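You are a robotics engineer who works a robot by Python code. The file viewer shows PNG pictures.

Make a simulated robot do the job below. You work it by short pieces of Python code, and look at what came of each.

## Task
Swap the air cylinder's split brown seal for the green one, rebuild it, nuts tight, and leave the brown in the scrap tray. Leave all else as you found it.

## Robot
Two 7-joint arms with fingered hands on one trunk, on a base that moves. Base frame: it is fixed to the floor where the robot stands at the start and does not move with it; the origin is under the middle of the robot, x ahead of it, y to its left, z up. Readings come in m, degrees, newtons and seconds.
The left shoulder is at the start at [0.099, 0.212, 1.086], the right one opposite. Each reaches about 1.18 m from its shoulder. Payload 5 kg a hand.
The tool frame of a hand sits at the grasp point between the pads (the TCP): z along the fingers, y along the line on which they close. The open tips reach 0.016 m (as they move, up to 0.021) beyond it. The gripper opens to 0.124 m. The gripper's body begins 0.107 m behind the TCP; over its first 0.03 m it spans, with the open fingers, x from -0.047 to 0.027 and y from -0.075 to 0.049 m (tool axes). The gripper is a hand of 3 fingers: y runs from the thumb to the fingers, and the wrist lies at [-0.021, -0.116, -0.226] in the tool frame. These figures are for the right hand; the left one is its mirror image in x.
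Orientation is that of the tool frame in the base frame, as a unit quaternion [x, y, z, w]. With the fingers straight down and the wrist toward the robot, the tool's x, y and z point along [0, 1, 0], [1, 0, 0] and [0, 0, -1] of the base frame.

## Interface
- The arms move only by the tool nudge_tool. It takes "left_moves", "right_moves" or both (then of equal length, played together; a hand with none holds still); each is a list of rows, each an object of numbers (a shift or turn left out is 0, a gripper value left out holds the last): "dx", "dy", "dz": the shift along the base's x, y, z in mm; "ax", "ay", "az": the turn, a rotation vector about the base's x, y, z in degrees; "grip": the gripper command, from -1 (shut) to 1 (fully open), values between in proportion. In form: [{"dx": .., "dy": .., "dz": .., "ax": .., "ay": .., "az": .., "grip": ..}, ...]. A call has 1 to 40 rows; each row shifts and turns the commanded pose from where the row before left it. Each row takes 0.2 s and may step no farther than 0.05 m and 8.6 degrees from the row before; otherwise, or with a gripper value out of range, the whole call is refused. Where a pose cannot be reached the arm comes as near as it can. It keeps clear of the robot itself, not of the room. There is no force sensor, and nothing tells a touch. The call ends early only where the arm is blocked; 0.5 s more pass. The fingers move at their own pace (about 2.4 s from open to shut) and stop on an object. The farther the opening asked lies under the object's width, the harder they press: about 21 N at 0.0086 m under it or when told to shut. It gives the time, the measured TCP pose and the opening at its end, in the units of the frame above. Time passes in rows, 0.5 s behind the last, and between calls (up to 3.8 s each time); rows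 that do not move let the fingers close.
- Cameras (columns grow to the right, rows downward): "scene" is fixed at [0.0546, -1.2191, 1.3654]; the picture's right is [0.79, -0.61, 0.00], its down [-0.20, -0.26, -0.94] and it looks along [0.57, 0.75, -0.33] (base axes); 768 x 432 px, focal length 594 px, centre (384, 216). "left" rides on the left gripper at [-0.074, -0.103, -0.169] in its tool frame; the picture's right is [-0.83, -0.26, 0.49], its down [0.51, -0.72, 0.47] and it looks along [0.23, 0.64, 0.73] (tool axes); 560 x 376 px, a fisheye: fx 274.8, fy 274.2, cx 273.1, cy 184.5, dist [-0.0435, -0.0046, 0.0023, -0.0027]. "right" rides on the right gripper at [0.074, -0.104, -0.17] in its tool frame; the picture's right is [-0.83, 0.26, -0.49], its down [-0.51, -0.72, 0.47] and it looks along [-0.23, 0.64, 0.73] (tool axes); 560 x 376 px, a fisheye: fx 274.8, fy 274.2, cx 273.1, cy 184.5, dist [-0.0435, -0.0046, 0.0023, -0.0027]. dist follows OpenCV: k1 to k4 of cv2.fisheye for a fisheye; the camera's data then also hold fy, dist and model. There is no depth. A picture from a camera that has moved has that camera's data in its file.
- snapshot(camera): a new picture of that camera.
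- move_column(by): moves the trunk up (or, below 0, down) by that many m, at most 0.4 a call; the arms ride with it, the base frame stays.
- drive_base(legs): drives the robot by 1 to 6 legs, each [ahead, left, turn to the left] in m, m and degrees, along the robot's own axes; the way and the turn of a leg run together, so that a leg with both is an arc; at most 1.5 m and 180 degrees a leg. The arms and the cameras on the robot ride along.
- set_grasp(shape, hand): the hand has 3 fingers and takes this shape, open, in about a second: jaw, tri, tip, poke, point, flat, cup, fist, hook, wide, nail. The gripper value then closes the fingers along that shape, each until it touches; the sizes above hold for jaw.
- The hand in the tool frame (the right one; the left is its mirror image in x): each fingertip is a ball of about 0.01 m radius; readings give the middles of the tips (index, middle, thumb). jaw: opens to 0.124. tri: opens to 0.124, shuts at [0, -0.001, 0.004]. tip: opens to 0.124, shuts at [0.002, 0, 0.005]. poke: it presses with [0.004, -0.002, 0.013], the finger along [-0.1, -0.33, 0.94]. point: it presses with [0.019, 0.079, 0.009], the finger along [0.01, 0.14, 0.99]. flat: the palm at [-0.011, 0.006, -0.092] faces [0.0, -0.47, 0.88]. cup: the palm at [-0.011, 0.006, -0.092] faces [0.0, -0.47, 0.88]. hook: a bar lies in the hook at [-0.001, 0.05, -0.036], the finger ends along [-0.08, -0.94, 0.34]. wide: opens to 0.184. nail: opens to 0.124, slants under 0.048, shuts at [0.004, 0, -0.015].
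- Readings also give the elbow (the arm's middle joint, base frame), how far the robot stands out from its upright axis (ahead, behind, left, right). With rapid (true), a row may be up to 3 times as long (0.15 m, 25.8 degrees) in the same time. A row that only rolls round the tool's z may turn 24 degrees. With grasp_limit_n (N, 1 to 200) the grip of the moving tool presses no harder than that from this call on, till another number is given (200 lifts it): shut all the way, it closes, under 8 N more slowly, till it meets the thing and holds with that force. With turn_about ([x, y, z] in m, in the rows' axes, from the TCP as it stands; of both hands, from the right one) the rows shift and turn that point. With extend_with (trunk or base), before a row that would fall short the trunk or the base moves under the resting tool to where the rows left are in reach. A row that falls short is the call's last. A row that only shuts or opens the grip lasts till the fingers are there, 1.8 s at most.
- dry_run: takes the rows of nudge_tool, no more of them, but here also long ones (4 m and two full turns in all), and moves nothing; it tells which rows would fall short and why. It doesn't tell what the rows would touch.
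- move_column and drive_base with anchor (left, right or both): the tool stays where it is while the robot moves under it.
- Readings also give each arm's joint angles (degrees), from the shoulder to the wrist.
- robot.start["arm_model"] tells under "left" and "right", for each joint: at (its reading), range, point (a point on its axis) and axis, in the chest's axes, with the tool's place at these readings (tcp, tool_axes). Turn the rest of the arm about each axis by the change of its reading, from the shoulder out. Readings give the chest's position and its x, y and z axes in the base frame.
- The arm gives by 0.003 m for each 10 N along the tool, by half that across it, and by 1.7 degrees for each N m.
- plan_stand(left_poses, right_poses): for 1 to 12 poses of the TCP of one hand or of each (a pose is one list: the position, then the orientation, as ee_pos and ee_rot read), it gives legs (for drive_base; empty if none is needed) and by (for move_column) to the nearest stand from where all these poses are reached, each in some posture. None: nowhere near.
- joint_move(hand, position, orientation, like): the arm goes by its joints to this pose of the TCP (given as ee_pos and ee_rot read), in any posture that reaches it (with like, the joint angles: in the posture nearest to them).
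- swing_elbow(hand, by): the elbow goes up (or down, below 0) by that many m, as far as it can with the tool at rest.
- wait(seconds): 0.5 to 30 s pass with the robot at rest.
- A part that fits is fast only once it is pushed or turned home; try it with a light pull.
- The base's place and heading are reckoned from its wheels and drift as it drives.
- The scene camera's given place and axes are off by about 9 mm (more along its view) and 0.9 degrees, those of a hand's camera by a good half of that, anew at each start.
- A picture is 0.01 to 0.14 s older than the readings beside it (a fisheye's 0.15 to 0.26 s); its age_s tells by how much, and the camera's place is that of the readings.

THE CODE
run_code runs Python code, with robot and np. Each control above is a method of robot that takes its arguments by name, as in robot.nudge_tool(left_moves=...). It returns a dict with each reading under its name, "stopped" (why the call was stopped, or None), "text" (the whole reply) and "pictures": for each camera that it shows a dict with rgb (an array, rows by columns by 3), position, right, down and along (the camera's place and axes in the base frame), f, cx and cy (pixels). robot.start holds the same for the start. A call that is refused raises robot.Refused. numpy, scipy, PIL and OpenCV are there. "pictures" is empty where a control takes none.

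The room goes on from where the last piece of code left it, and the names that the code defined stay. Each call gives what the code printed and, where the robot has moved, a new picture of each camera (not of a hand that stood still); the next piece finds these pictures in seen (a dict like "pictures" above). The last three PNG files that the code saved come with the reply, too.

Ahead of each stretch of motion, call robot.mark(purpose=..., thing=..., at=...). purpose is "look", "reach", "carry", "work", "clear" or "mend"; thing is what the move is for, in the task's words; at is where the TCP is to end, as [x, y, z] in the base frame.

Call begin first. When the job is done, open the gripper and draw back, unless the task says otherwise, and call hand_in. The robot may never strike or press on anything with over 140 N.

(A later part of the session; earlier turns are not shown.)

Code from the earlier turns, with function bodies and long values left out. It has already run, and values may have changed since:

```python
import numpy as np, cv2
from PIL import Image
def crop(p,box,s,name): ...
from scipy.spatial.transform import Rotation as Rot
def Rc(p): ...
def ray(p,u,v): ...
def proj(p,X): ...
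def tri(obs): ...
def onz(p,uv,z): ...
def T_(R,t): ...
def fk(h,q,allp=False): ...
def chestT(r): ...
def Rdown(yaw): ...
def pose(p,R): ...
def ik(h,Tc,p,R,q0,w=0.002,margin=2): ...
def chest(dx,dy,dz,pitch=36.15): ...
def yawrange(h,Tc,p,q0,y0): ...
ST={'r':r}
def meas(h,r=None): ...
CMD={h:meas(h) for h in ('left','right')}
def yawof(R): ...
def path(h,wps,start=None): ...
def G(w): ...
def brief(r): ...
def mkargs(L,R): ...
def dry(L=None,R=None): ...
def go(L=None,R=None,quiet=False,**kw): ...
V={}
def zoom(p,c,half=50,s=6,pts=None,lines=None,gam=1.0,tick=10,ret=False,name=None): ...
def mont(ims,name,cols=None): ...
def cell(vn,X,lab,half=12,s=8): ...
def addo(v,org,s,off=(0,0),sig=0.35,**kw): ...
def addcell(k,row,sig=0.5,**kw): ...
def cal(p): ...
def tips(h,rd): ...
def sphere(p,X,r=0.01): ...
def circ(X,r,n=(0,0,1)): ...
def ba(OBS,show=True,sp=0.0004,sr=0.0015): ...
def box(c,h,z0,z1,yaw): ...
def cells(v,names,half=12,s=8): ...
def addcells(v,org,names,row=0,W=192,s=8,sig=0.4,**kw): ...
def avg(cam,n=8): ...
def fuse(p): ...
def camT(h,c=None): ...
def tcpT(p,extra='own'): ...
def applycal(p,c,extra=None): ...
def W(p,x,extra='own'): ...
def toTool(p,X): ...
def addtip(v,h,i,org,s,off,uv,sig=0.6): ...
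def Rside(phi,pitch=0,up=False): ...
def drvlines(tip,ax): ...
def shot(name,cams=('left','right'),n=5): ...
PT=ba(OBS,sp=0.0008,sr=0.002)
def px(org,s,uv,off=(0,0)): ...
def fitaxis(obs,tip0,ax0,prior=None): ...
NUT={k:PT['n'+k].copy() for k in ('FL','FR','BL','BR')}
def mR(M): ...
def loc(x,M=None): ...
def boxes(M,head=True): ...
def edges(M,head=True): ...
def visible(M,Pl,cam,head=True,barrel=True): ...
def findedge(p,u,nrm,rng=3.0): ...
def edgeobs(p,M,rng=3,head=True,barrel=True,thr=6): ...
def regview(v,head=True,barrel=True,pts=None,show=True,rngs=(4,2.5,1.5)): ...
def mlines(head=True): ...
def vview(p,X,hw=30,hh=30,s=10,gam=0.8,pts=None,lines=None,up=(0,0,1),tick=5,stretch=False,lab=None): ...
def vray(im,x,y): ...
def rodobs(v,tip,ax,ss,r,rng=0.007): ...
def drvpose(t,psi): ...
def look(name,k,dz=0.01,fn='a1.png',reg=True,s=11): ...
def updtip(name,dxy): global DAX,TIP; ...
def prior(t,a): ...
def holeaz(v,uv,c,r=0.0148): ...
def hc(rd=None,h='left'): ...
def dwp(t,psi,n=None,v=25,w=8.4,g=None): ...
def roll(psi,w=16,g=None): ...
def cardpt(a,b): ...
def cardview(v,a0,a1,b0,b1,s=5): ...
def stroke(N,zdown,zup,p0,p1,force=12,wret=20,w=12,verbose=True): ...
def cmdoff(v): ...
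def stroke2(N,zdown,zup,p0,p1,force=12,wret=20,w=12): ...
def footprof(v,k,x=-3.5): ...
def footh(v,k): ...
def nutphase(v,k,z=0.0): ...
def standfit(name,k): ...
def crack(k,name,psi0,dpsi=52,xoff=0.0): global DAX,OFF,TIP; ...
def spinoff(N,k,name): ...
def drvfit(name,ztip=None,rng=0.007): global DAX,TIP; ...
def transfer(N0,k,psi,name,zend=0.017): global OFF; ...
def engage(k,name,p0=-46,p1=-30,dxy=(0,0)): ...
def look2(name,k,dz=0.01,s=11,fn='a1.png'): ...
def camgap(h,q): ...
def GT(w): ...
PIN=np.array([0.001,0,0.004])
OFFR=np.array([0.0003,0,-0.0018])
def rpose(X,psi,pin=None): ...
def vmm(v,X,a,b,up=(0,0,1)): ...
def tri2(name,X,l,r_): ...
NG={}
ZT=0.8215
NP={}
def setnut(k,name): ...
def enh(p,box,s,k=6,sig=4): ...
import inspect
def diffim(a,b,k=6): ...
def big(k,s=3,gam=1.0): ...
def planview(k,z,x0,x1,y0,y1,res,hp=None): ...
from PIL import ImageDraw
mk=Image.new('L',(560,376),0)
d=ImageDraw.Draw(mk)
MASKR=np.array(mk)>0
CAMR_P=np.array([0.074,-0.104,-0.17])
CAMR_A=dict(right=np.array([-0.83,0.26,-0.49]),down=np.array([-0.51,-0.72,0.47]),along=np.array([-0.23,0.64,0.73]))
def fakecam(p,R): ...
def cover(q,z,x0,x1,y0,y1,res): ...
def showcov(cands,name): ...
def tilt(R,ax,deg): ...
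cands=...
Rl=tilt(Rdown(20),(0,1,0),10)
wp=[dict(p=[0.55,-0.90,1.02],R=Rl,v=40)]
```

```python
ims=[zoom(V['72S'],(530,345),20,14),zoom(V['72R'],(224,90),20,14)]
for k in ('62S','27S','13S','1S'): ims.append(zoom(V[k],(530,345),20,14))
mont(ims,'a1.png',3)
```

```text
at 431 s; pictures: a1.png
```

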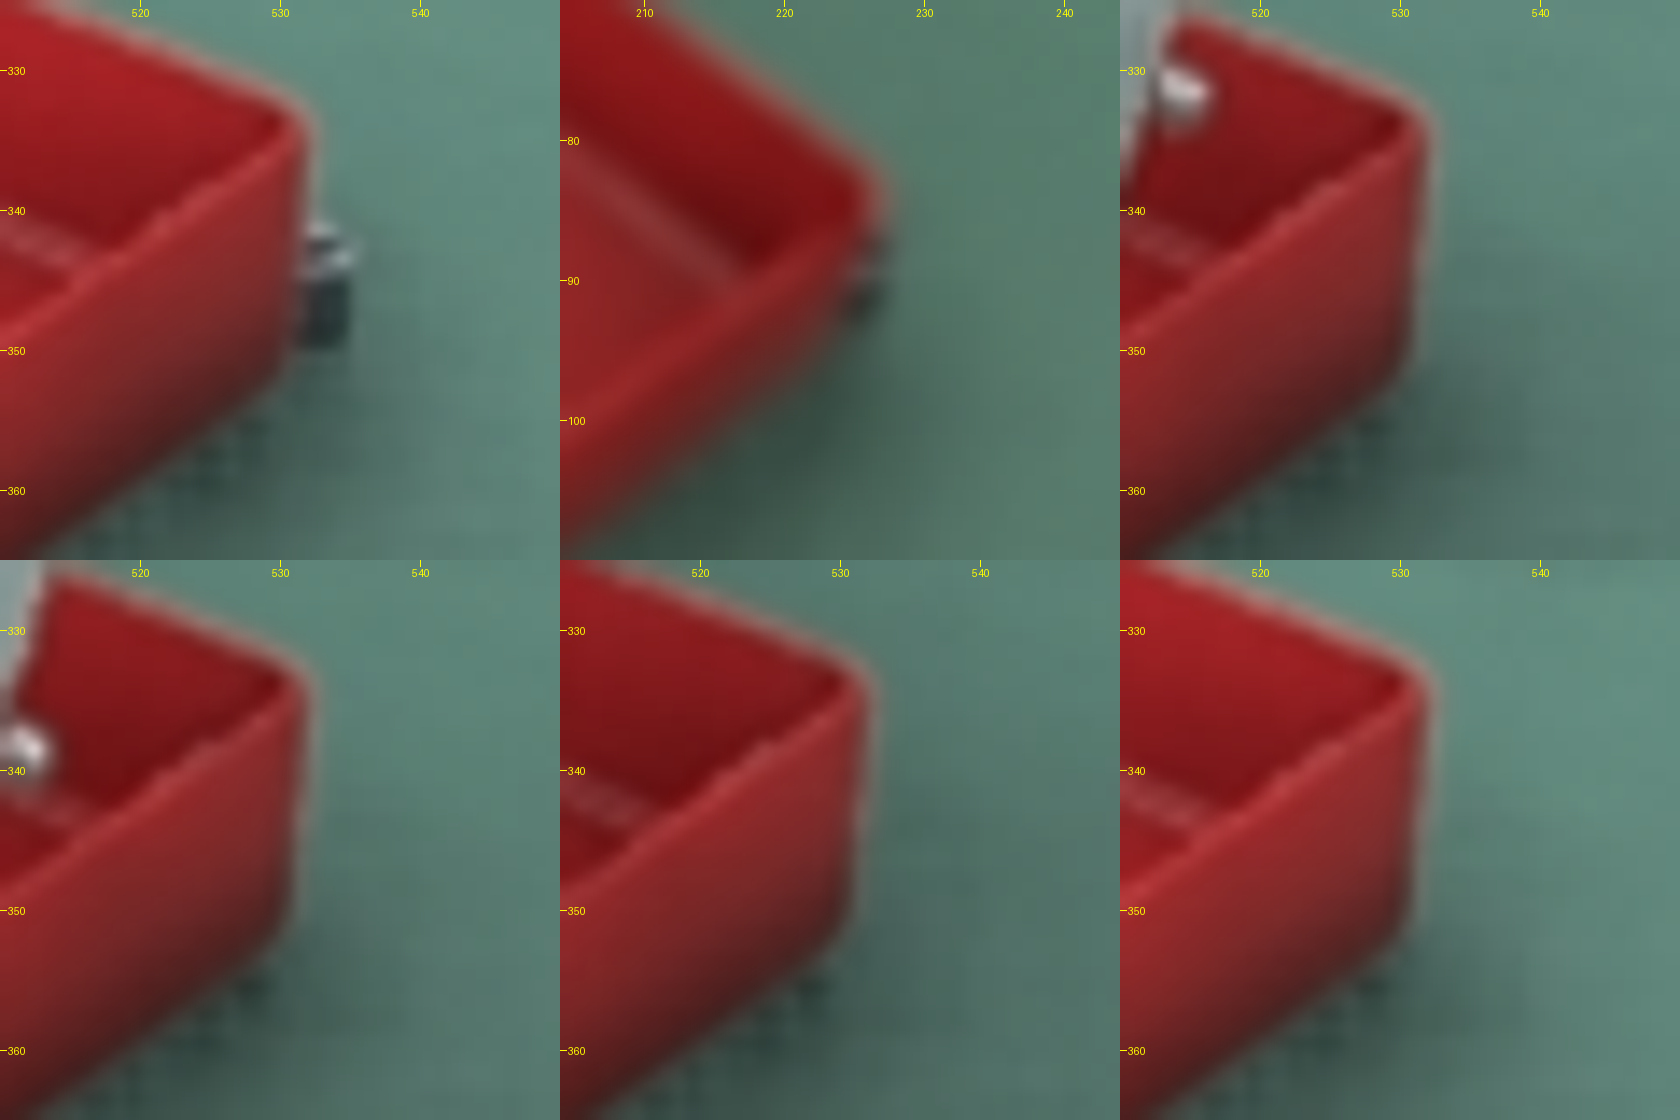

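```python
S=cal(V['72S']);Rr=cal(V['72R'])
print('nut top S',onz(S,(531.7,342.9),ZT+0.010))
print('nut foot front S',onz(S,(532.5,350),ZT))
print('nut R',onz(Rr,(224.5,88),ZT+0.010))
mont([zoom(V['72S'],(483,342),(60,45),8),zoom(V['72R'],(183,87),(55,45),8)],'a1.png',2)
print(PT.keys())
```

```text
nut top S [ 0.7821 -0.669   0.8315]
nut foot front S [ 0.7793 -0.674   0.8215]
nut R [ 0.7804 -0.6698  0.8315]
dict_keys(['cFL', 'cFR', 'cTL', 'cTR', 'cap', 'col', 'green', 'hole', 'nBL', 'nBR', 'nFL', 'nFR', 'pBL', 'pBR', 'pFL', 'pFR', 'sBL', 'sBR', 'sFL', 'sFR', 'sock'])
at 431 s; pictures: a1.png
```

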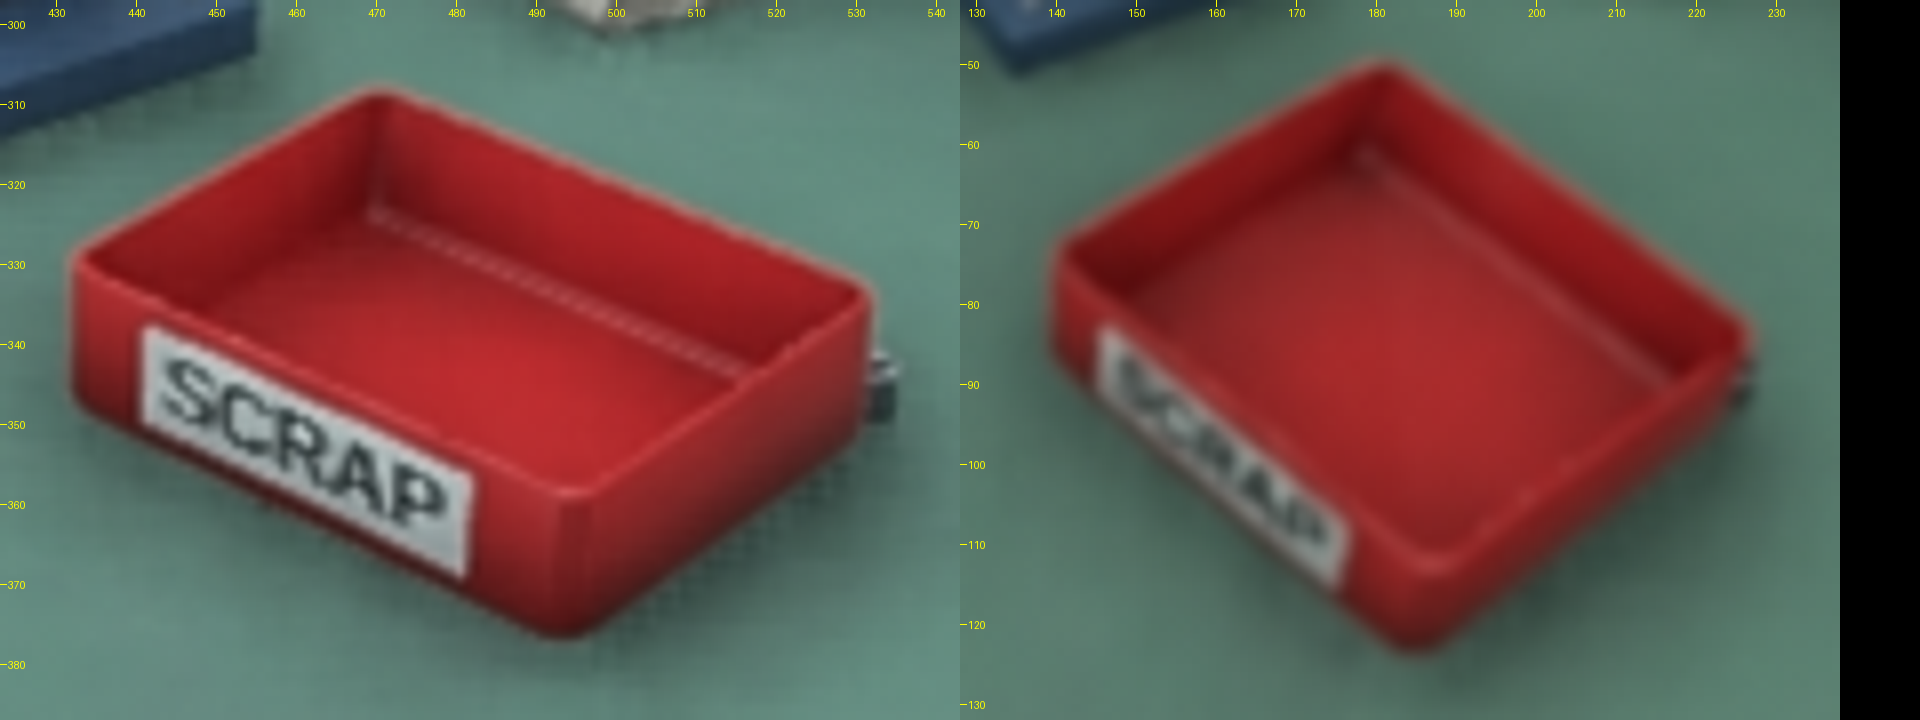

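```python
# rim corners (virtual, outer) & bottom corners in scene picture
rim={'FL':(430.8,329.2),'BL':(470.3,307),'BR':(533.3,333),'FR':(494.3,360.2)}
bot={'FL':(431,347.5),'FR':(493.3,378),'BR':(531.3,351.3)}
for k in bot:
    Pb=onz(S,bot[k],ZT);o,d=ray(S,*rim[k]);t=((Pb-o)[:2]@d[:2])/(d[:2]@d[:2]);print(k,Pb,(o+t*d))
TR={k:onz(S,rim[k],ZT+0.030) for k in rim};print(TR)
e=TR['BL']-TR['BR'];print('back wall heading',np.degrees(np.arctan2(e[1],e[0])),np.linalg.norm(e),np.linalg.norm(TR['BR']-TR['FR']))
N0=onz(S,(531.7,342.9),ZT+0.010);e/=np.linalg.norm(e);nrm=np.array([e[1],-e[0],0])
print('nut behind wall',(N0-TR['BR'])@nrm,'along',(N0-TR['BR'])@e)
```

```text
FL [ 0.6499 -0.5667  0.8215] [ 0.6489 -0.5658  0.856 ]
FR [ 0.668  -0.6896  0.8215] [ 0.6677 -0.6893  0.8529]
BR [ 0.7745 -0.6754  0.8215] [ 0.7747 -0.6757  0.8559]
{'FL': array([ 0.6543, -0.56  ,  0.8515]), 'BL': array([ 0.7631, -0.5437,  0.8515]), 'BR': array([ 0.781 , -0.671 ,  0.8515]), 'FR': array([ 0.6694, -0.6878,  0.8515])}
back wall heading 98.01359019662141 0.12855189952861604 0.1128559525738817
nut behind wall 0.0013056502082276153 along 0.0018765677894168804
at 431 s; pictures: none, as the robot has not moved
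```

```python
NUTLOST=np.array([0.7821,-0.669,ZT+0.010])
ims=[]
for k in ('65L','66L','67L','68L'):
    v=V[k];print(k,v['cmd']['right'][0],v['read']['right_ee_pos'],v['read']['right_grip_width'],v['read']['right_fingertips'])
    ft=np.array(v['read']['right_fingertips']);pc,Rc_=v['cmd']['right']
    tips=[pc+OFFR+Rc_.apply(ft[i]) for i in (0,2)]
    ims.append(vview(k,np.r_[NUT['FR'][:2],0.985],32,32,12,pts=tips,stretch=True,lab=k))
mont(ims,'a1.png',2)
print(OFFR,PIN,NG)
```

```text
65L [ 0.745 -0.44   1.06 ] [0.7464, -0.4423, 1.0579] 0.1189 [[0.0008, 0.0711, 0.0024], [-0.0126, -0.005, -0.0528], [-0.0003, -0.0708, 0.0031]]
66L [ 0.7276 -0.4302  0.9988] [0.7261, -0.4314, 0.9966] 0.0226 [[0.0007, 0.0213, 0.0049], [-0.0136, -0.0041, -0.0561], [-0.0006, -0.024, 0.0046]]
67L [ 0.7276 -0.4309  0.9822] [0.7273, -0.4307, 0.9808] 0.0048 [[0.0031, 0.012, 0.0062], [-0.0134, -0.0049, -0.0659], [0.0009, -0.0139, 0.0039]]
68L [ 0.7276 -0.4309  0.9922] [0.7269, -0.432, 0.9913] 0.0047 [[0.0024, 0.0121, 0.0052], [-0.0123, -0.0022, -0.0711], [0.0009, -0.0139, 0.0039]]
[ 0.0003  0.     -0.0018] [0.001 0.    0.004] {'FR': (array([ 0.7276, -0.4309,  0.9822]), Rotation.from_matrix(array([[-0.9848, -0.1736,  0.    ],
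                            [-0.1736,  0.9848,  0.    ],
                            [-0.    , -0.    , -1.    ]])))}
at 431 s; pictures: a1.png
```

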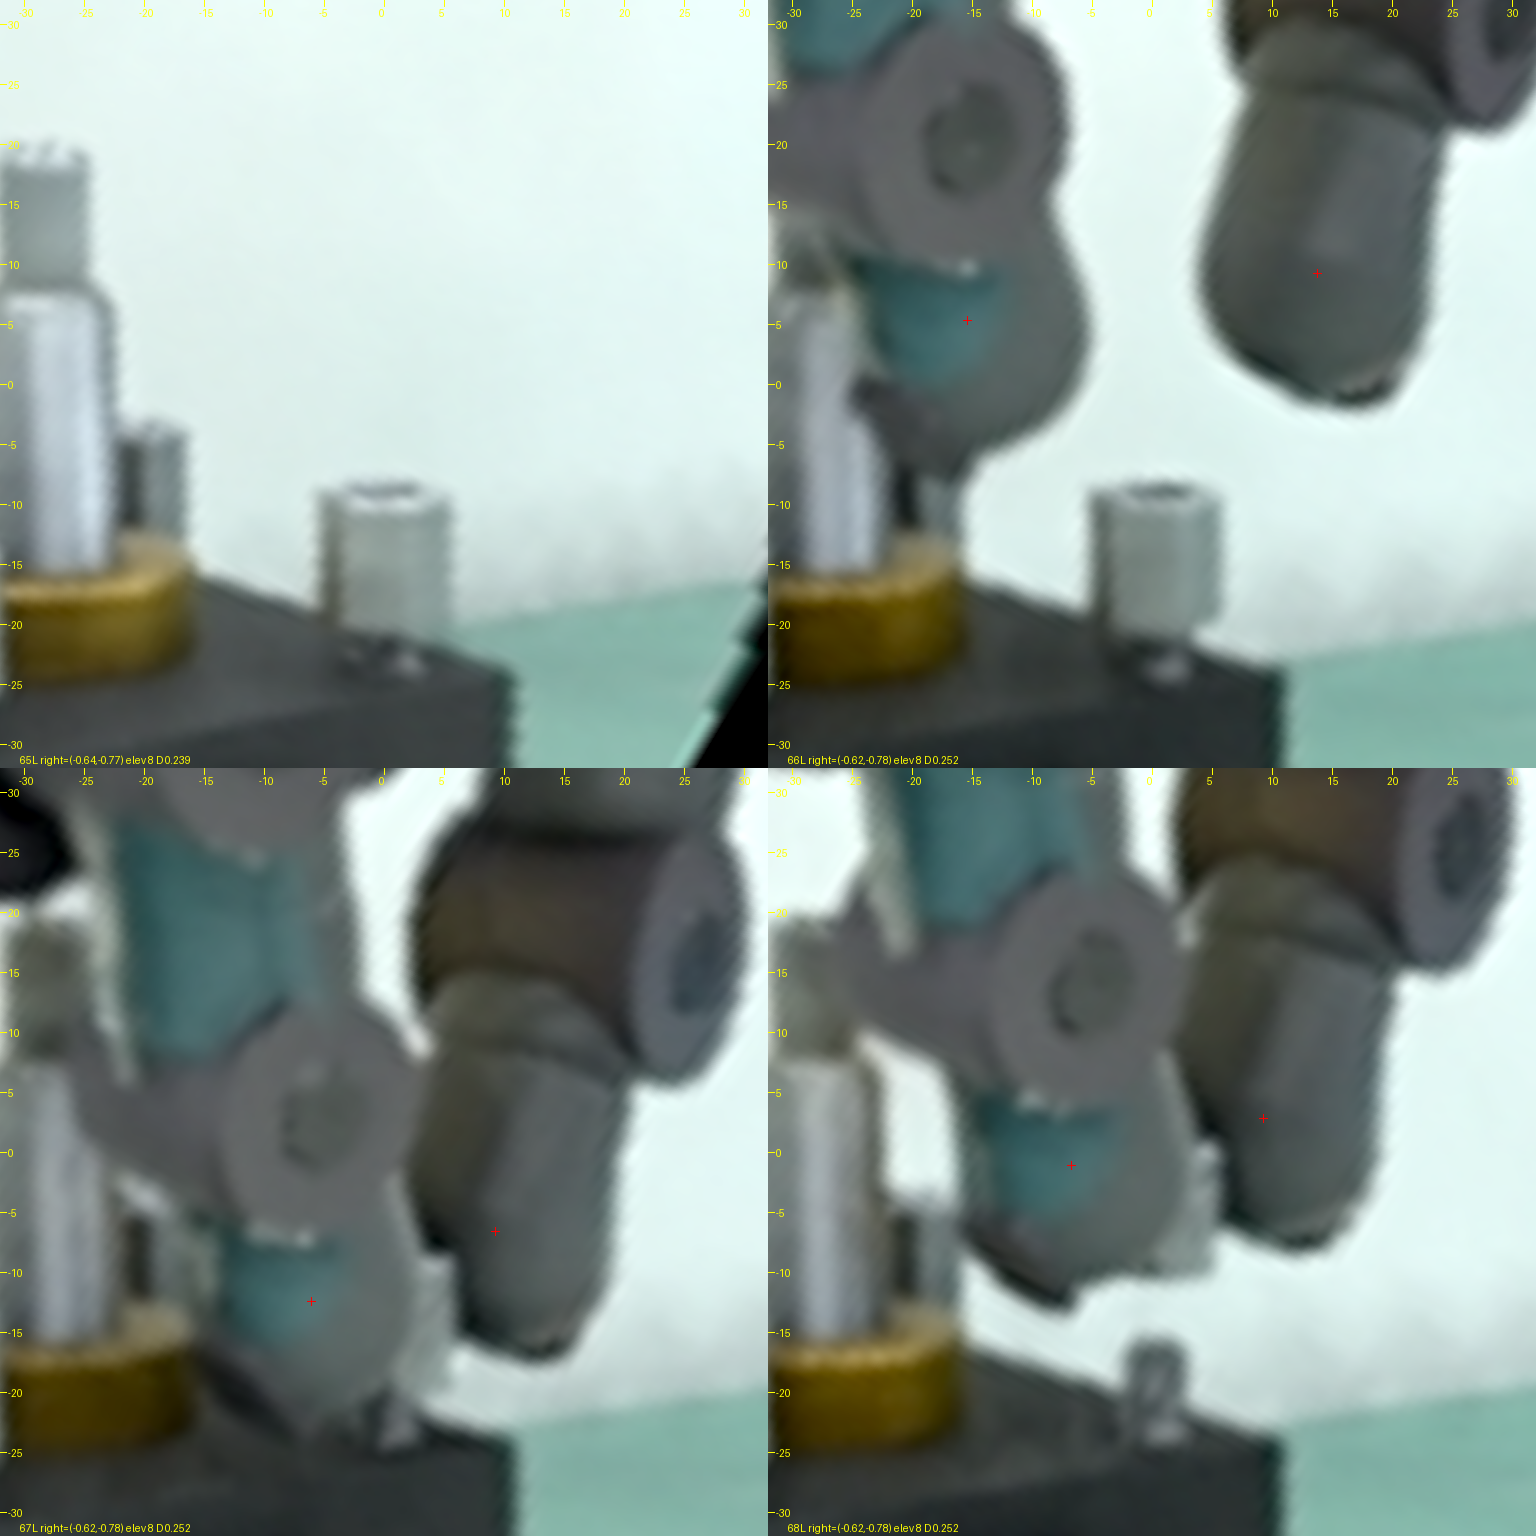

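```python
regview('71L')
ims=[vview('71L',np.r_[NUT[k][:2],0.970],14,14,20,stretch=True,lab=k) for k in ('FL','BL','BR')]
mont(ims,'a1.png',3)
```

```text
71L n 104 med|r| 0.28 E [-1.7 -0.   2.2] [ 0.02  0.05 -0.1 ]
at 431 s; pictures: a1.png
```

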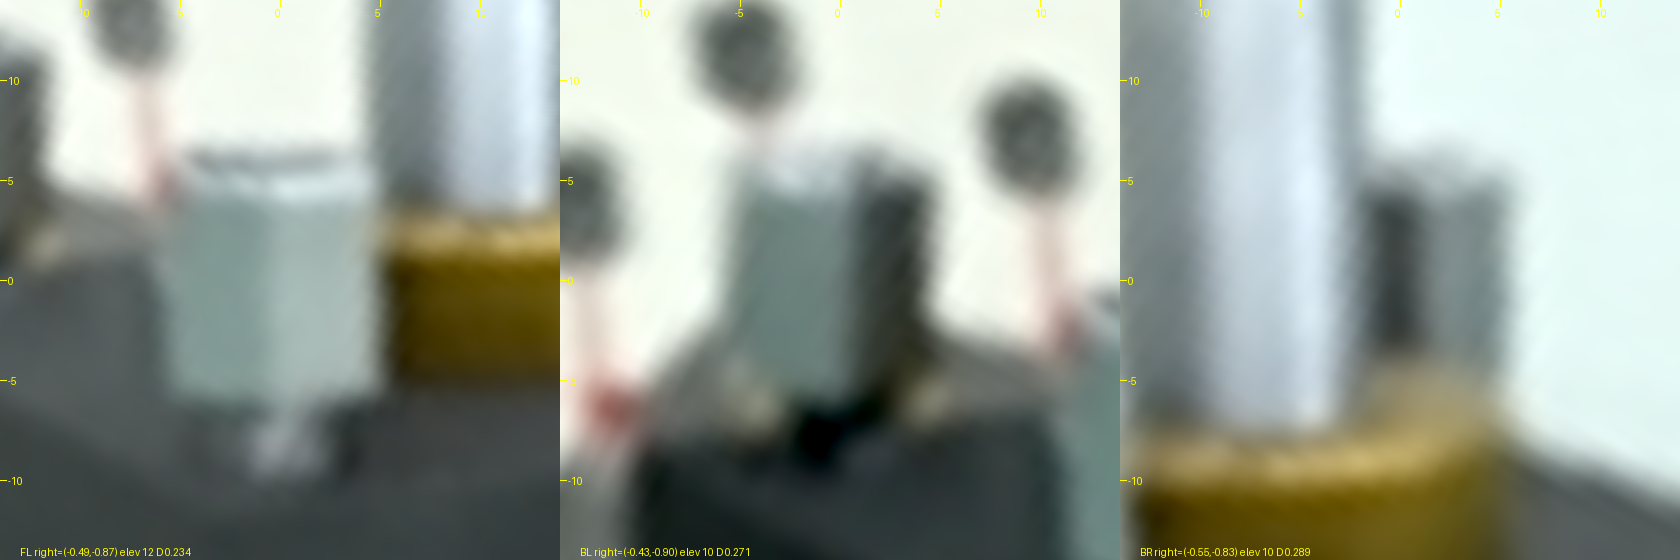

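```python
YAWN={'FL':64,'BR':67,'BL':-42}
PINN=np.array([0.003,0,0])
Rn=Rdown(YAWN['FL']);ph=np.r_[NUT['FL'][:2],0.997]-Rn.apply(PINN)-OFFR
robot.mark(purpose="reach",thing="nut",at=list(ph))
ST['r']=robot.set_grasp(shape='nail',hand='right')
print(ST['r']['right_fingertips'],ST['r']['right_grip_width'])
go(R=[dict(p=[0.70,-0.46,1.05],R=Rn,v=42,g=GT(0.022)),dict(p=ph+[0,0,0.035],n=2),dict(p=ph,n=2),dict(n=2)],grasp_limit_n=5)
print(ST['r']['right_fingertips'])
shot('73');regview('73L');regview('73R')
def tipsW(v):
    ft=np.array(V[v]['read']['right_fingertips']);pc,Rc_=V[v]['cmd']['right']
    return [pc+OFFR+Rc_.apply(ft[i]) for i in (0,2)]
X=np.r_[NUT['FL'][:2],0.975]
mont([vview('73L',X+[0,0,0.02],45,45,10,pts=tipsW('73L')+[X],stretch=True),vview('73R',X+[0,0,0.02],45,45,10,pts=tipsW('73R')+[X],stretch=True)],'a1.png')
```

```text
[[-0.0004, 0.0699, 0.0028], [-0.0137, -0.0043, -0.0571], [0.0005, -0.0721, 0.0011]] 0.1196
t 436.0 stopped: None chest [0.1744, -0.3733, 1.336]
left [ 0.7538 -0.2397  1.026 ] err mm [ 1.1 -2.   1. ] deg [ 0.09 -0.05 -0.06] w 0.0234 q [109.6, 46.4, -143.4, 133.8, -45.6, -94.1, 125.7]
right [ 0.7308 -0.3909  0.9994] err mm [-1.6 -1.1  0.6] deg [ 0.05  0.22 -0.13] w 0.0226 q [60.7, 36.9, -47.6, 119.4, 62.9, -77.3, -1.4]
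[[0.0047, 0.0213, -0.0133], [-0.0137, -0.0043, -0.0571], [0.0028, -0.022, -0.017]]
73L n 94 med|r| 0.25 E [-1.3  1.4  2. ] [ 0.    0.07 -0.09]
73R n 72 med|r| 0.31 E [ 0.8  4.4 -0.2] [ 0.21 -0.01  0.01]
at 436 s; pictures: scene, right, a1.png
```

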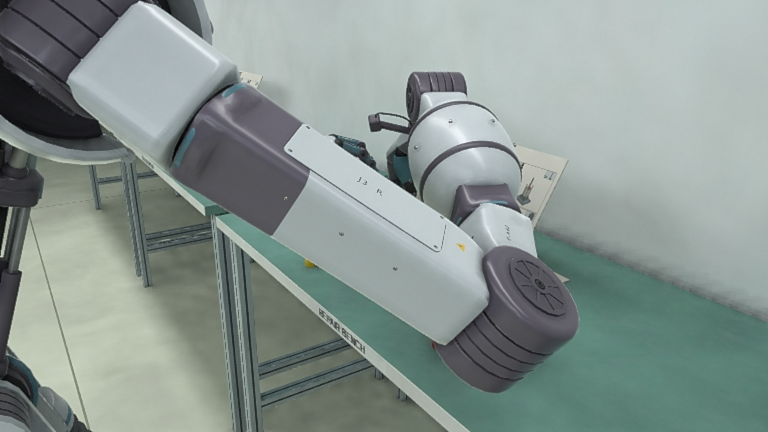

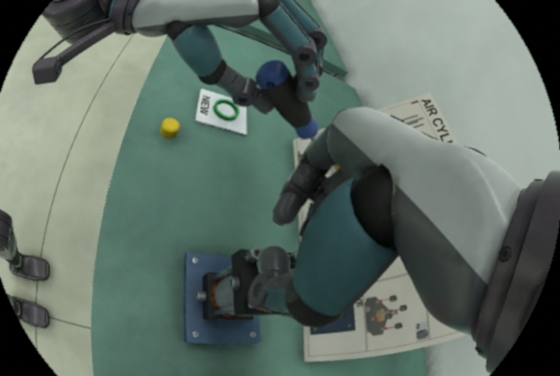

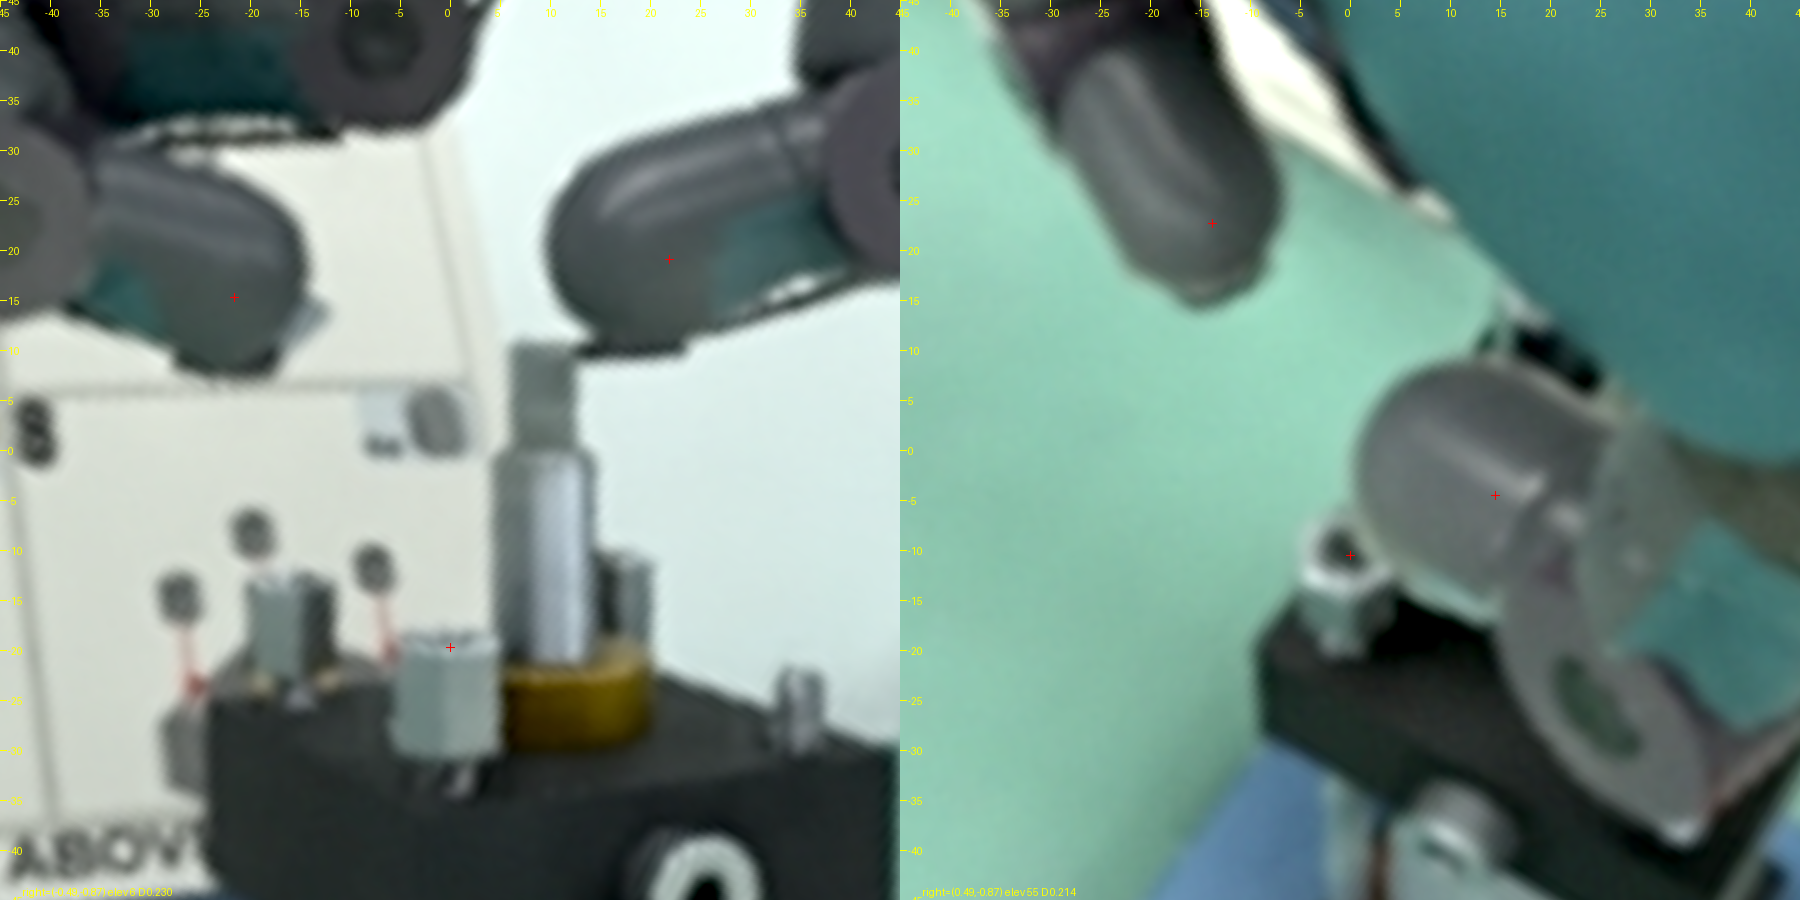

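```python
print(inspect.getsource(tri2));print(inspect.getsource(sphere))
Xv=X+[0,0,0.02]
I_=tri2('73',Xv,(-24.5,18.3),(-16.8,25.5));T_=tri2('73',Xv,(19.7,20.3),(11.8,-2.5));N_=tri2('73',Xv,(-0.3,-19.2),(-1,-9.7))
print(I_,T_,N_)
```

```text
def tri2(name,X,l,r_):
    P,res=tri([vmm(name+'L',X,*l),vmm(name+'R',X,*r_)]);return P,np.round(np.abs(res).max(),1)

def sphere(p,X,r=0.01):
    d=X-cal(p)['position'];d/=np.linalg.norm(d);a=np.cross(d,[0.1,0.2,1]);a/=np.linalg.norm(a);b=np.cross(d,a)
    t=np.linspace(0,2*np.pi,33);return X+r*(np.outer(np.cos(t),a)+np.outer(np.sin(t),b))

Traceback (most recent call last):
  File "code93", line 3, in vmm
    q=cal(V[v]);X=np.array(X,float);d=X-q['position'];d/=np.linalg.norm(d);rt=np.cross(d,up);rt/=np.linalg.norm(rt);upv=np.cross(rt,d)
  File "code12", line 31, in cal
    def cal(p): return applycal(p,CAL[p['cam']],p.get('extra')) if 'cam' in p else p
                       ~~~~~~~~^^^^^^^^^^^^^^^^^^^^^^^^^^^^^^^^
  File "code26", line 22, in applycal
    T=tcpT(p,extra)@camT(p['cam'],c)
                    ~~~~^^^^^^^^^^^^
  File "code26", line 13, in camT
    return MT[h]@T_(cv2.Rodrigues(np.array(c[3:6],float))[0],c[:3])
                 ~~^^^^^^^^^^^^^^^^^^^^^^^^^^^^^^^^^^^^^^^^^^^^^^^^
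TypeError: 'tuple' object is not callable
at 436 s; pictures: none, as the robot has not moved
```

```python
def T_(R,t):
    T=np.eye(4);T[:3,:3]=R;T[:3,3]=t;return T
import types
def gnames(co):
    s=set(co.co_names)
    for c in co.co_consts:
        if isinstance(c,types.CodeType): s|=gnames(c)
    return s
used=set()
for k_,f_ in list(globals().items()):
    if isinstance(f_,types.FunctionType) and f_.__code__.co_filename.startswith('code'): used|={n for n in gnames(f_.__code__) if n in globals()}
print(sorted(used))
fi=tri2('73',Xv,(-24.5,18.3),(-16.8,25.5));th=tri2('73',Xv,(19.7,20.3),(11.8,-2.5));nu=tri2('73',Xv,(-0.3,-19.2),(-1,-9.7))
print(fi,th,nu)
```

```text
['AM', 'CAL', 'CAMR_A', 'CAMR_P', 'CMD', 'DAX', 'DS', 'EO', 'FIX', 'G', 'GT', 'Image', 'ImageDraw', 'LM', 'MASKR', 'MD', 'MT', 'NG', 'NP', 'NUT', 'OBS', 'OFF', 'OFFR', 'PIN', 'PROF', 'PT', 'Rc', 'Rdown', 'Rot', 'SPOT', 'ST', 'T', 'TIP', 'T_', 'V', 'W', 'ZT', '_old', 'addo', 'applycal', 'avg', 'boxes', 'brief', 'cal', 'camT', 'circ', 'cmdoff', 'cover', 'crop', 'cu', 'cv2', 'drvfit', 'drvpose', 'dwp', 'edgeobs', 'edges', 'fakecam', 'findedge', 'fitaxis', 'fk', 'footh', 'fuse', 'gaussian_filter', 'gnames', 'go', 'hc', 'ik', 'keys', 'least_squares', 'loc', 'look', 'mR', 'map_coordinates', 'meas', 'mkargs', 'mont', 'np', 'path', 'proj', 'ray', 'regview', 'robot', 'rodobs', 'roll', 'shot', 'stroke', 'tcpT', 'toTool', 'tri', 'types', 'views', 'visible', 'vmm', 'vs', 'vview', 'zoom']
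(array([ 0.7375, -0.3655,  1.0133]), np.float64(0.1)) (array([ 0.7205, -0.4056,  1.0152]), np.float64(0.0)) (array([ 0.7297, -0.3876,  0.9759]), np.float64(0.4))
at 436 s; pictures: none, as the robot has not moved
```

```python
PINN=np.array([0.004,0,-0.0152])
def Rnail(yaw,t=-3): return Rdown(yaw)*Rot.from_euler('x',t,degrees=True)
mid=(fi[0]+th[0])/2;pc,Rc_=CMD['right'];OFFN=mid-pc-Rc_.apply(PINN);print(OFFN)
def npose(Xb,R,off=None): return np.array(Xb)-R.apply(PINN)-(OFFN if off is None else off)
Rn=Rnail(62);Xb=np.r_[nu[0][:2],nu[0][2]-0.0005]
pg=npose(Xb,Rn)
robot.mark(purpose="reach",thing="nut",at=list(pg))
go(R=[dict(p=pg+[0,0,0.018],R=Rn,n=2),dict(p=pg,n=3),dict(n=1)])
shot('74');regview('74L')
ims=[vview('74L',X,35,25,12,stretch=True),vview('74R',X,35,25,12,stretch=True)]
mont(ims,'a1.png')
```

```text
[0.0002 0.0025 0.0003]
t 437.4 stopped: None chest [0.1744, -0.3729, 1.336]
left [ 0.7537 -0.2394  1.026 ] err mm [ 1.  -1.7  1. ] deg [-0.02 -0.01 -0.04] w 0.0234 q [109.6, 46.4, -143.4, 133.8, -45.6, -94.1, 125.7]
right [ 0.7347 -0.3927  0.9587] err mm [ 1.4 -1.4 -1.2] deg [0.02 0.27 0.21] w 0.0226 q [55.7, 38.1, -47.5, 118.9, 59.5, -71.0, -2.8]
74L n 92 med|r| 0.26 E [-1.2  0.8  1.5] [-0.01  0.07 -0.07]
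at 437 s; pictures: scene, right, a1.png
```

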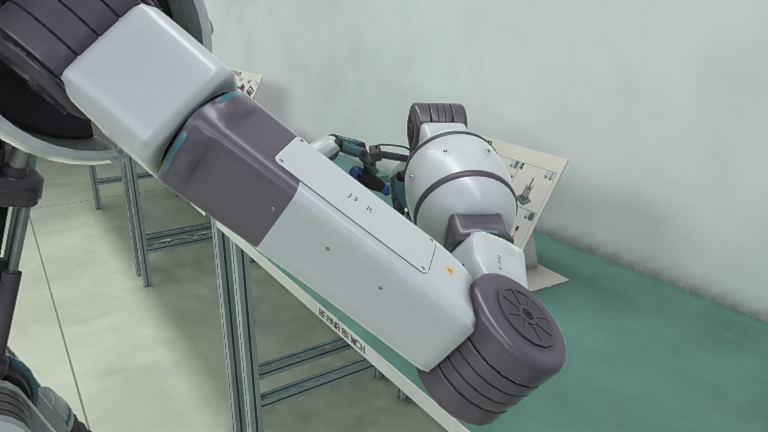

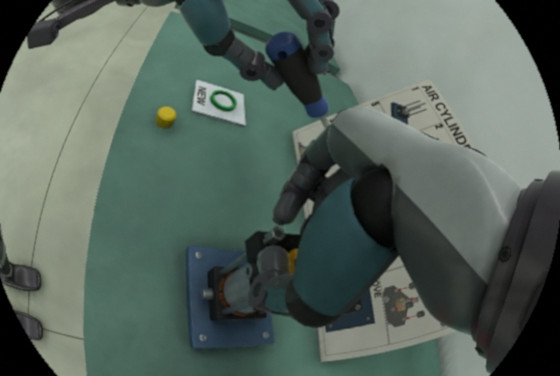

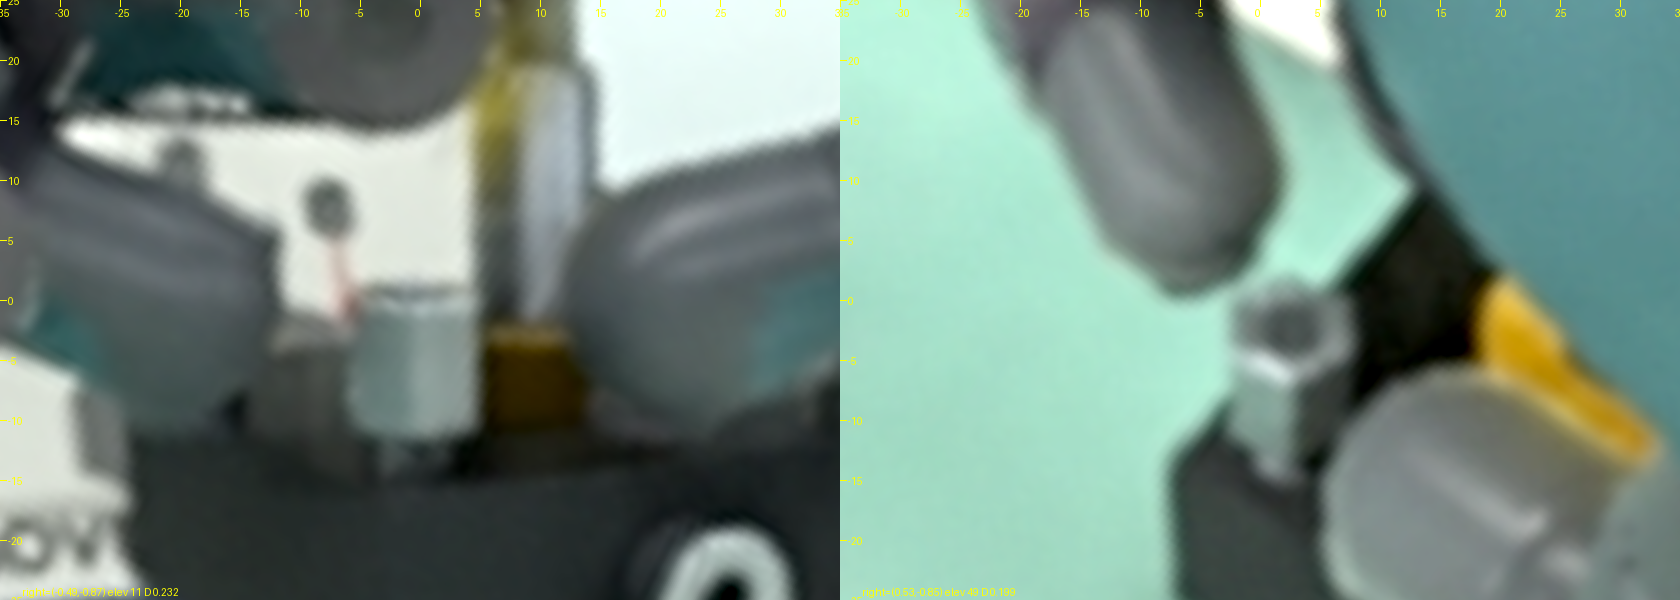

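```python
go(R=[dict(d=[-0.0012,0.0005,0],n=1)],quiet=True)
NG['FL']=CMD['right']
go(R=[dict(n=1,g=-1)],grasp_limit_n=5);print(ST['r']['right_fingertips'])
shot('75')
robot.mark(purpose="carry",thing="nut",at=list(CMD['right'][0]+[0,0,0.003]))
go(R=[dict(d=[0,0,0.003],n=1),dict(n=2)]);print(ST['r']['right_fingertips'])
shot('76')
for k in('75L','76L'): V[k]['extra']=V['74L']['extra'].copy()
ims=[vview(k,X,35,25,12,stretch=True,lab=k) for k in ('75L','75R','76L','76R')]
mont(ims,'a1.png',2)
```

```text
t 439.6 stopped: None chest [0.1746, -0.3727, 1.3359]
left [ 0.7539 -0.2393  1.0259] err mm [ 1.2 -1.6  0.9] deg [-0.02 -0.01 -0.04] w 0.0234 q [109.6, 46.4, -143.4, 133.8, -45.6, -94.1, 125.7]
right [ 0.7337 -0.3918  0.9584] err mm [ 1.6 -1.  -1.5] deg [0.02 0.27 0.21] w 0.0061 q [55.6, 38.2, -47.5, 119.1, 59.4, -71.0, -2.6]
[[0.0055, 0.0131, -0.0138], [-0.0124, -0.0059, -0.0645], [0.0036, -0.0139, -0.0176]]
t 440.4 stopped: None chest [0.1745, -0.3728, 1.336]
left [ 0.7539 -0.2393  1.0259] err mm [ 1.2 -1.6  0.9] deg [-0.02 -0.01 -0.04] w 0.0235 q [109.6, 46.4, -143.4, 133.8, -45.6, -94.1, 125.7]
right [ 0.7324 -0.3921  0.9622] err mm [ 0.3 -1.3 -0.7] deg [0.02 0.27 0.21] w 0.006 q [55.8, 38.2, -47.4, 119.3, 59.5, -71.2, -2.4]
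[[0.0055, 0.0131, -0.0138], [-0.0128, -0.003, -0.0691], [0.0036, -0.0139, -0.0176]]
at 440 s; pictures: scene, right, a1.png
```

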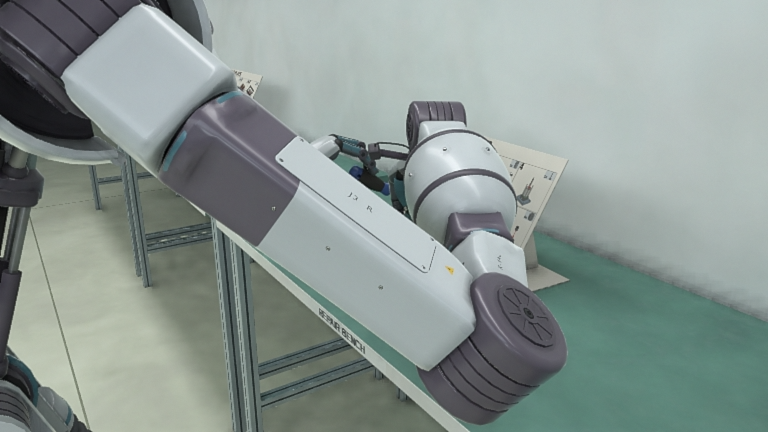

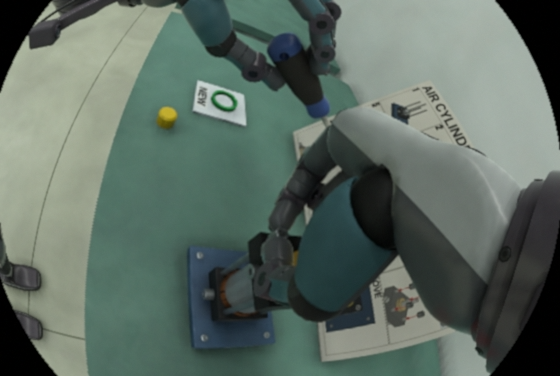

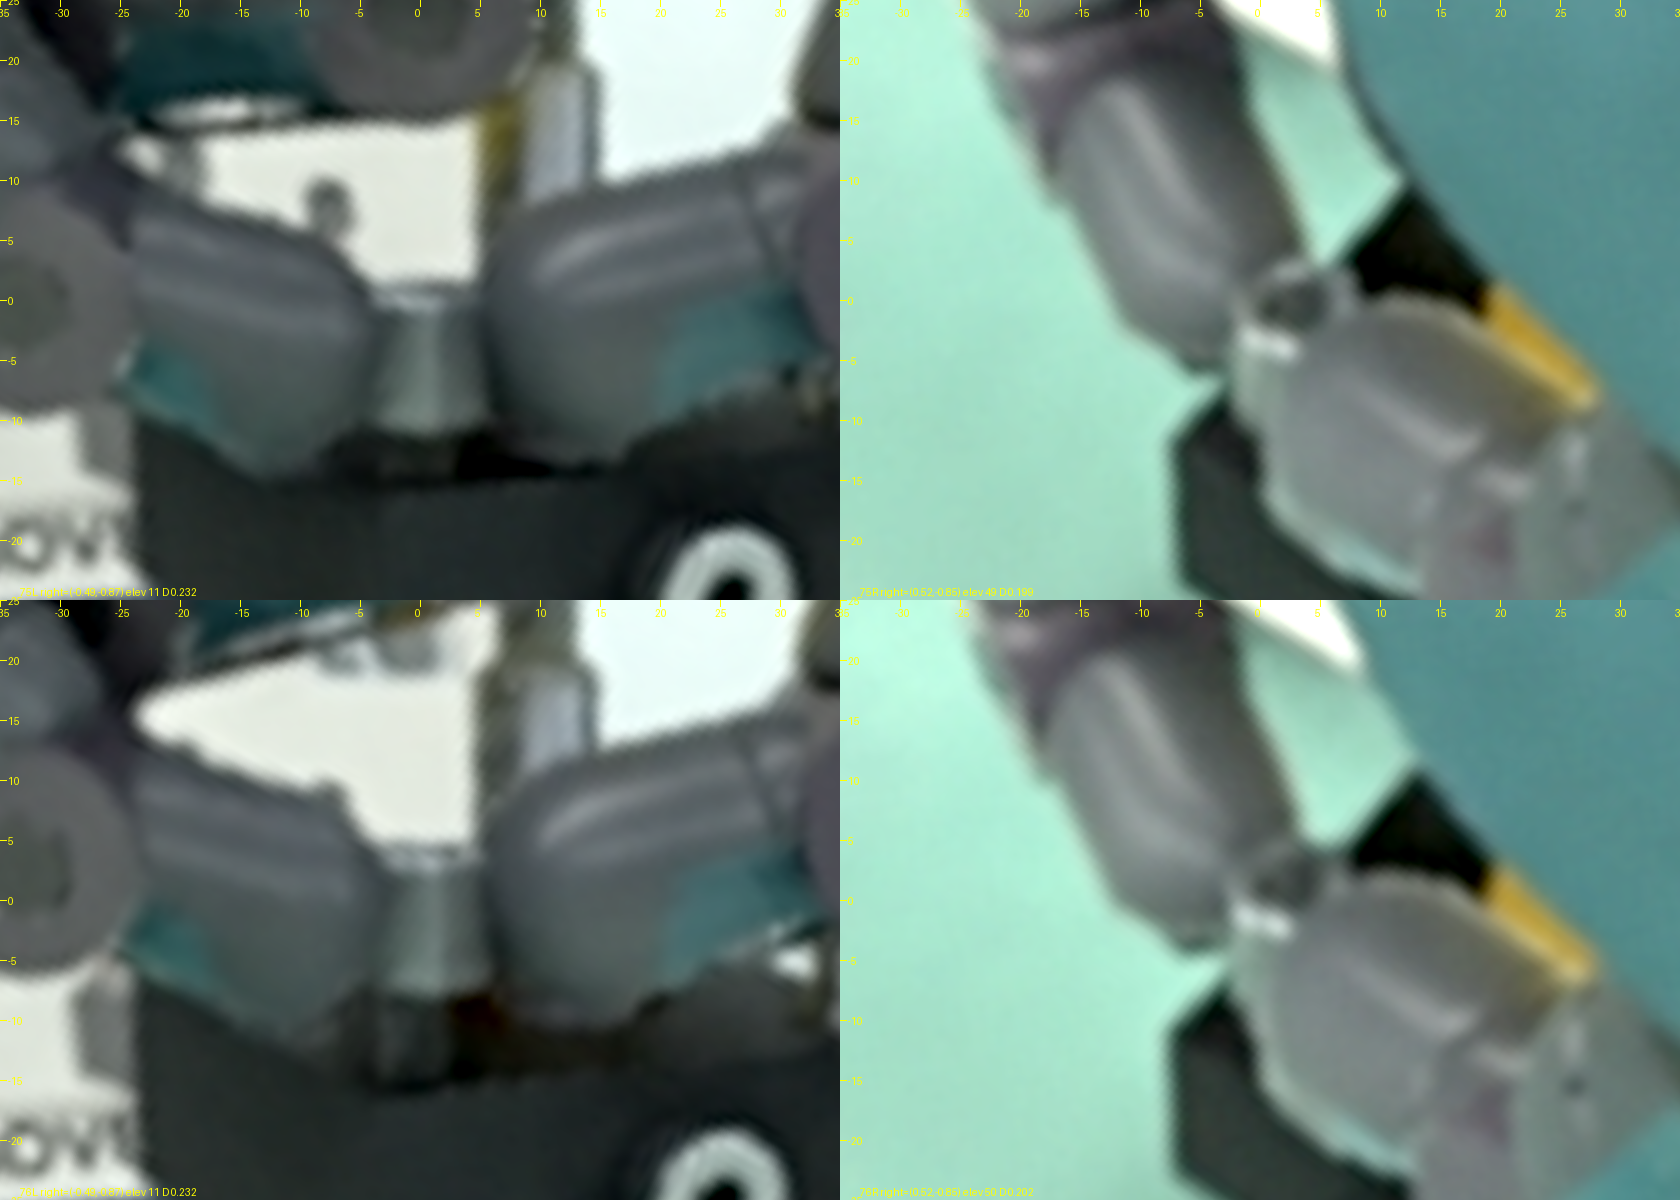

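```python
SPOT={'FL':(0.835,-0.62),'BL':(0.905,-0.66),'BR':(0.87,-0.64)}
def carrynut(k,zn,name,R=None,via=()):
    """zn: present height of the lowest nail"""
    p,R0=CMD['right'];R=R or R0;Sx=np.array(SPOT[k])
    z=p[2]-(zn-ZT);pt=np.r_[Sx-R.apply(PINN)[:2],z];NP[k]=(pt,R)
    robot.mark(purpose="carry",thing="nut",at=list(pt))
    zc=p[2]+1.016-zn
    wp=[dict(d=[0,0,0.016],n=2),dict(p=np.r_[p[:2],zc],n=2)]+list(via)+[dict(p=np.r_[p[:2]*0.35+pt[:2]*0.65,zc-0.005],R=R,v=28),dict(p=np.r_[pt[:2],z+0.07],v=30),dict(p=np.r_[pt[:2],z+0.012],n=3)]
    go(R=wp)
    shot(name,('right',))
    return ST['r']['right_grip_width']
carrynut('FL',0.963,'77')
mont([vview('77R',np.r_[SPOT['FL'],ZT+0.022],35,25,12,stretch=True)],'a1.png')
```

```text
t 444.5 stopped: None chest [0.1743, -0.3733, 1.3357]
left [ 0.754  -0.2395  1.0261] err mm [ 1.3 -1.8  1.1] deg [-0.02 -0.01 -0.04] w 0.0235 q [109.7, 46.5, -143.4, 133.9, -45.6, -94.1, 125.6]
right [ 0.8407 -0.6224  0.8338] err mm [ 1.8 -1.2  0.4] deg [-0.01  0.15  0.21] w 0.006 q [49.1, 47.3, -39.2, 92.5, 80.1, -60.5, -41.1]
at 445 s; pictures: scene, right, a1.png
```

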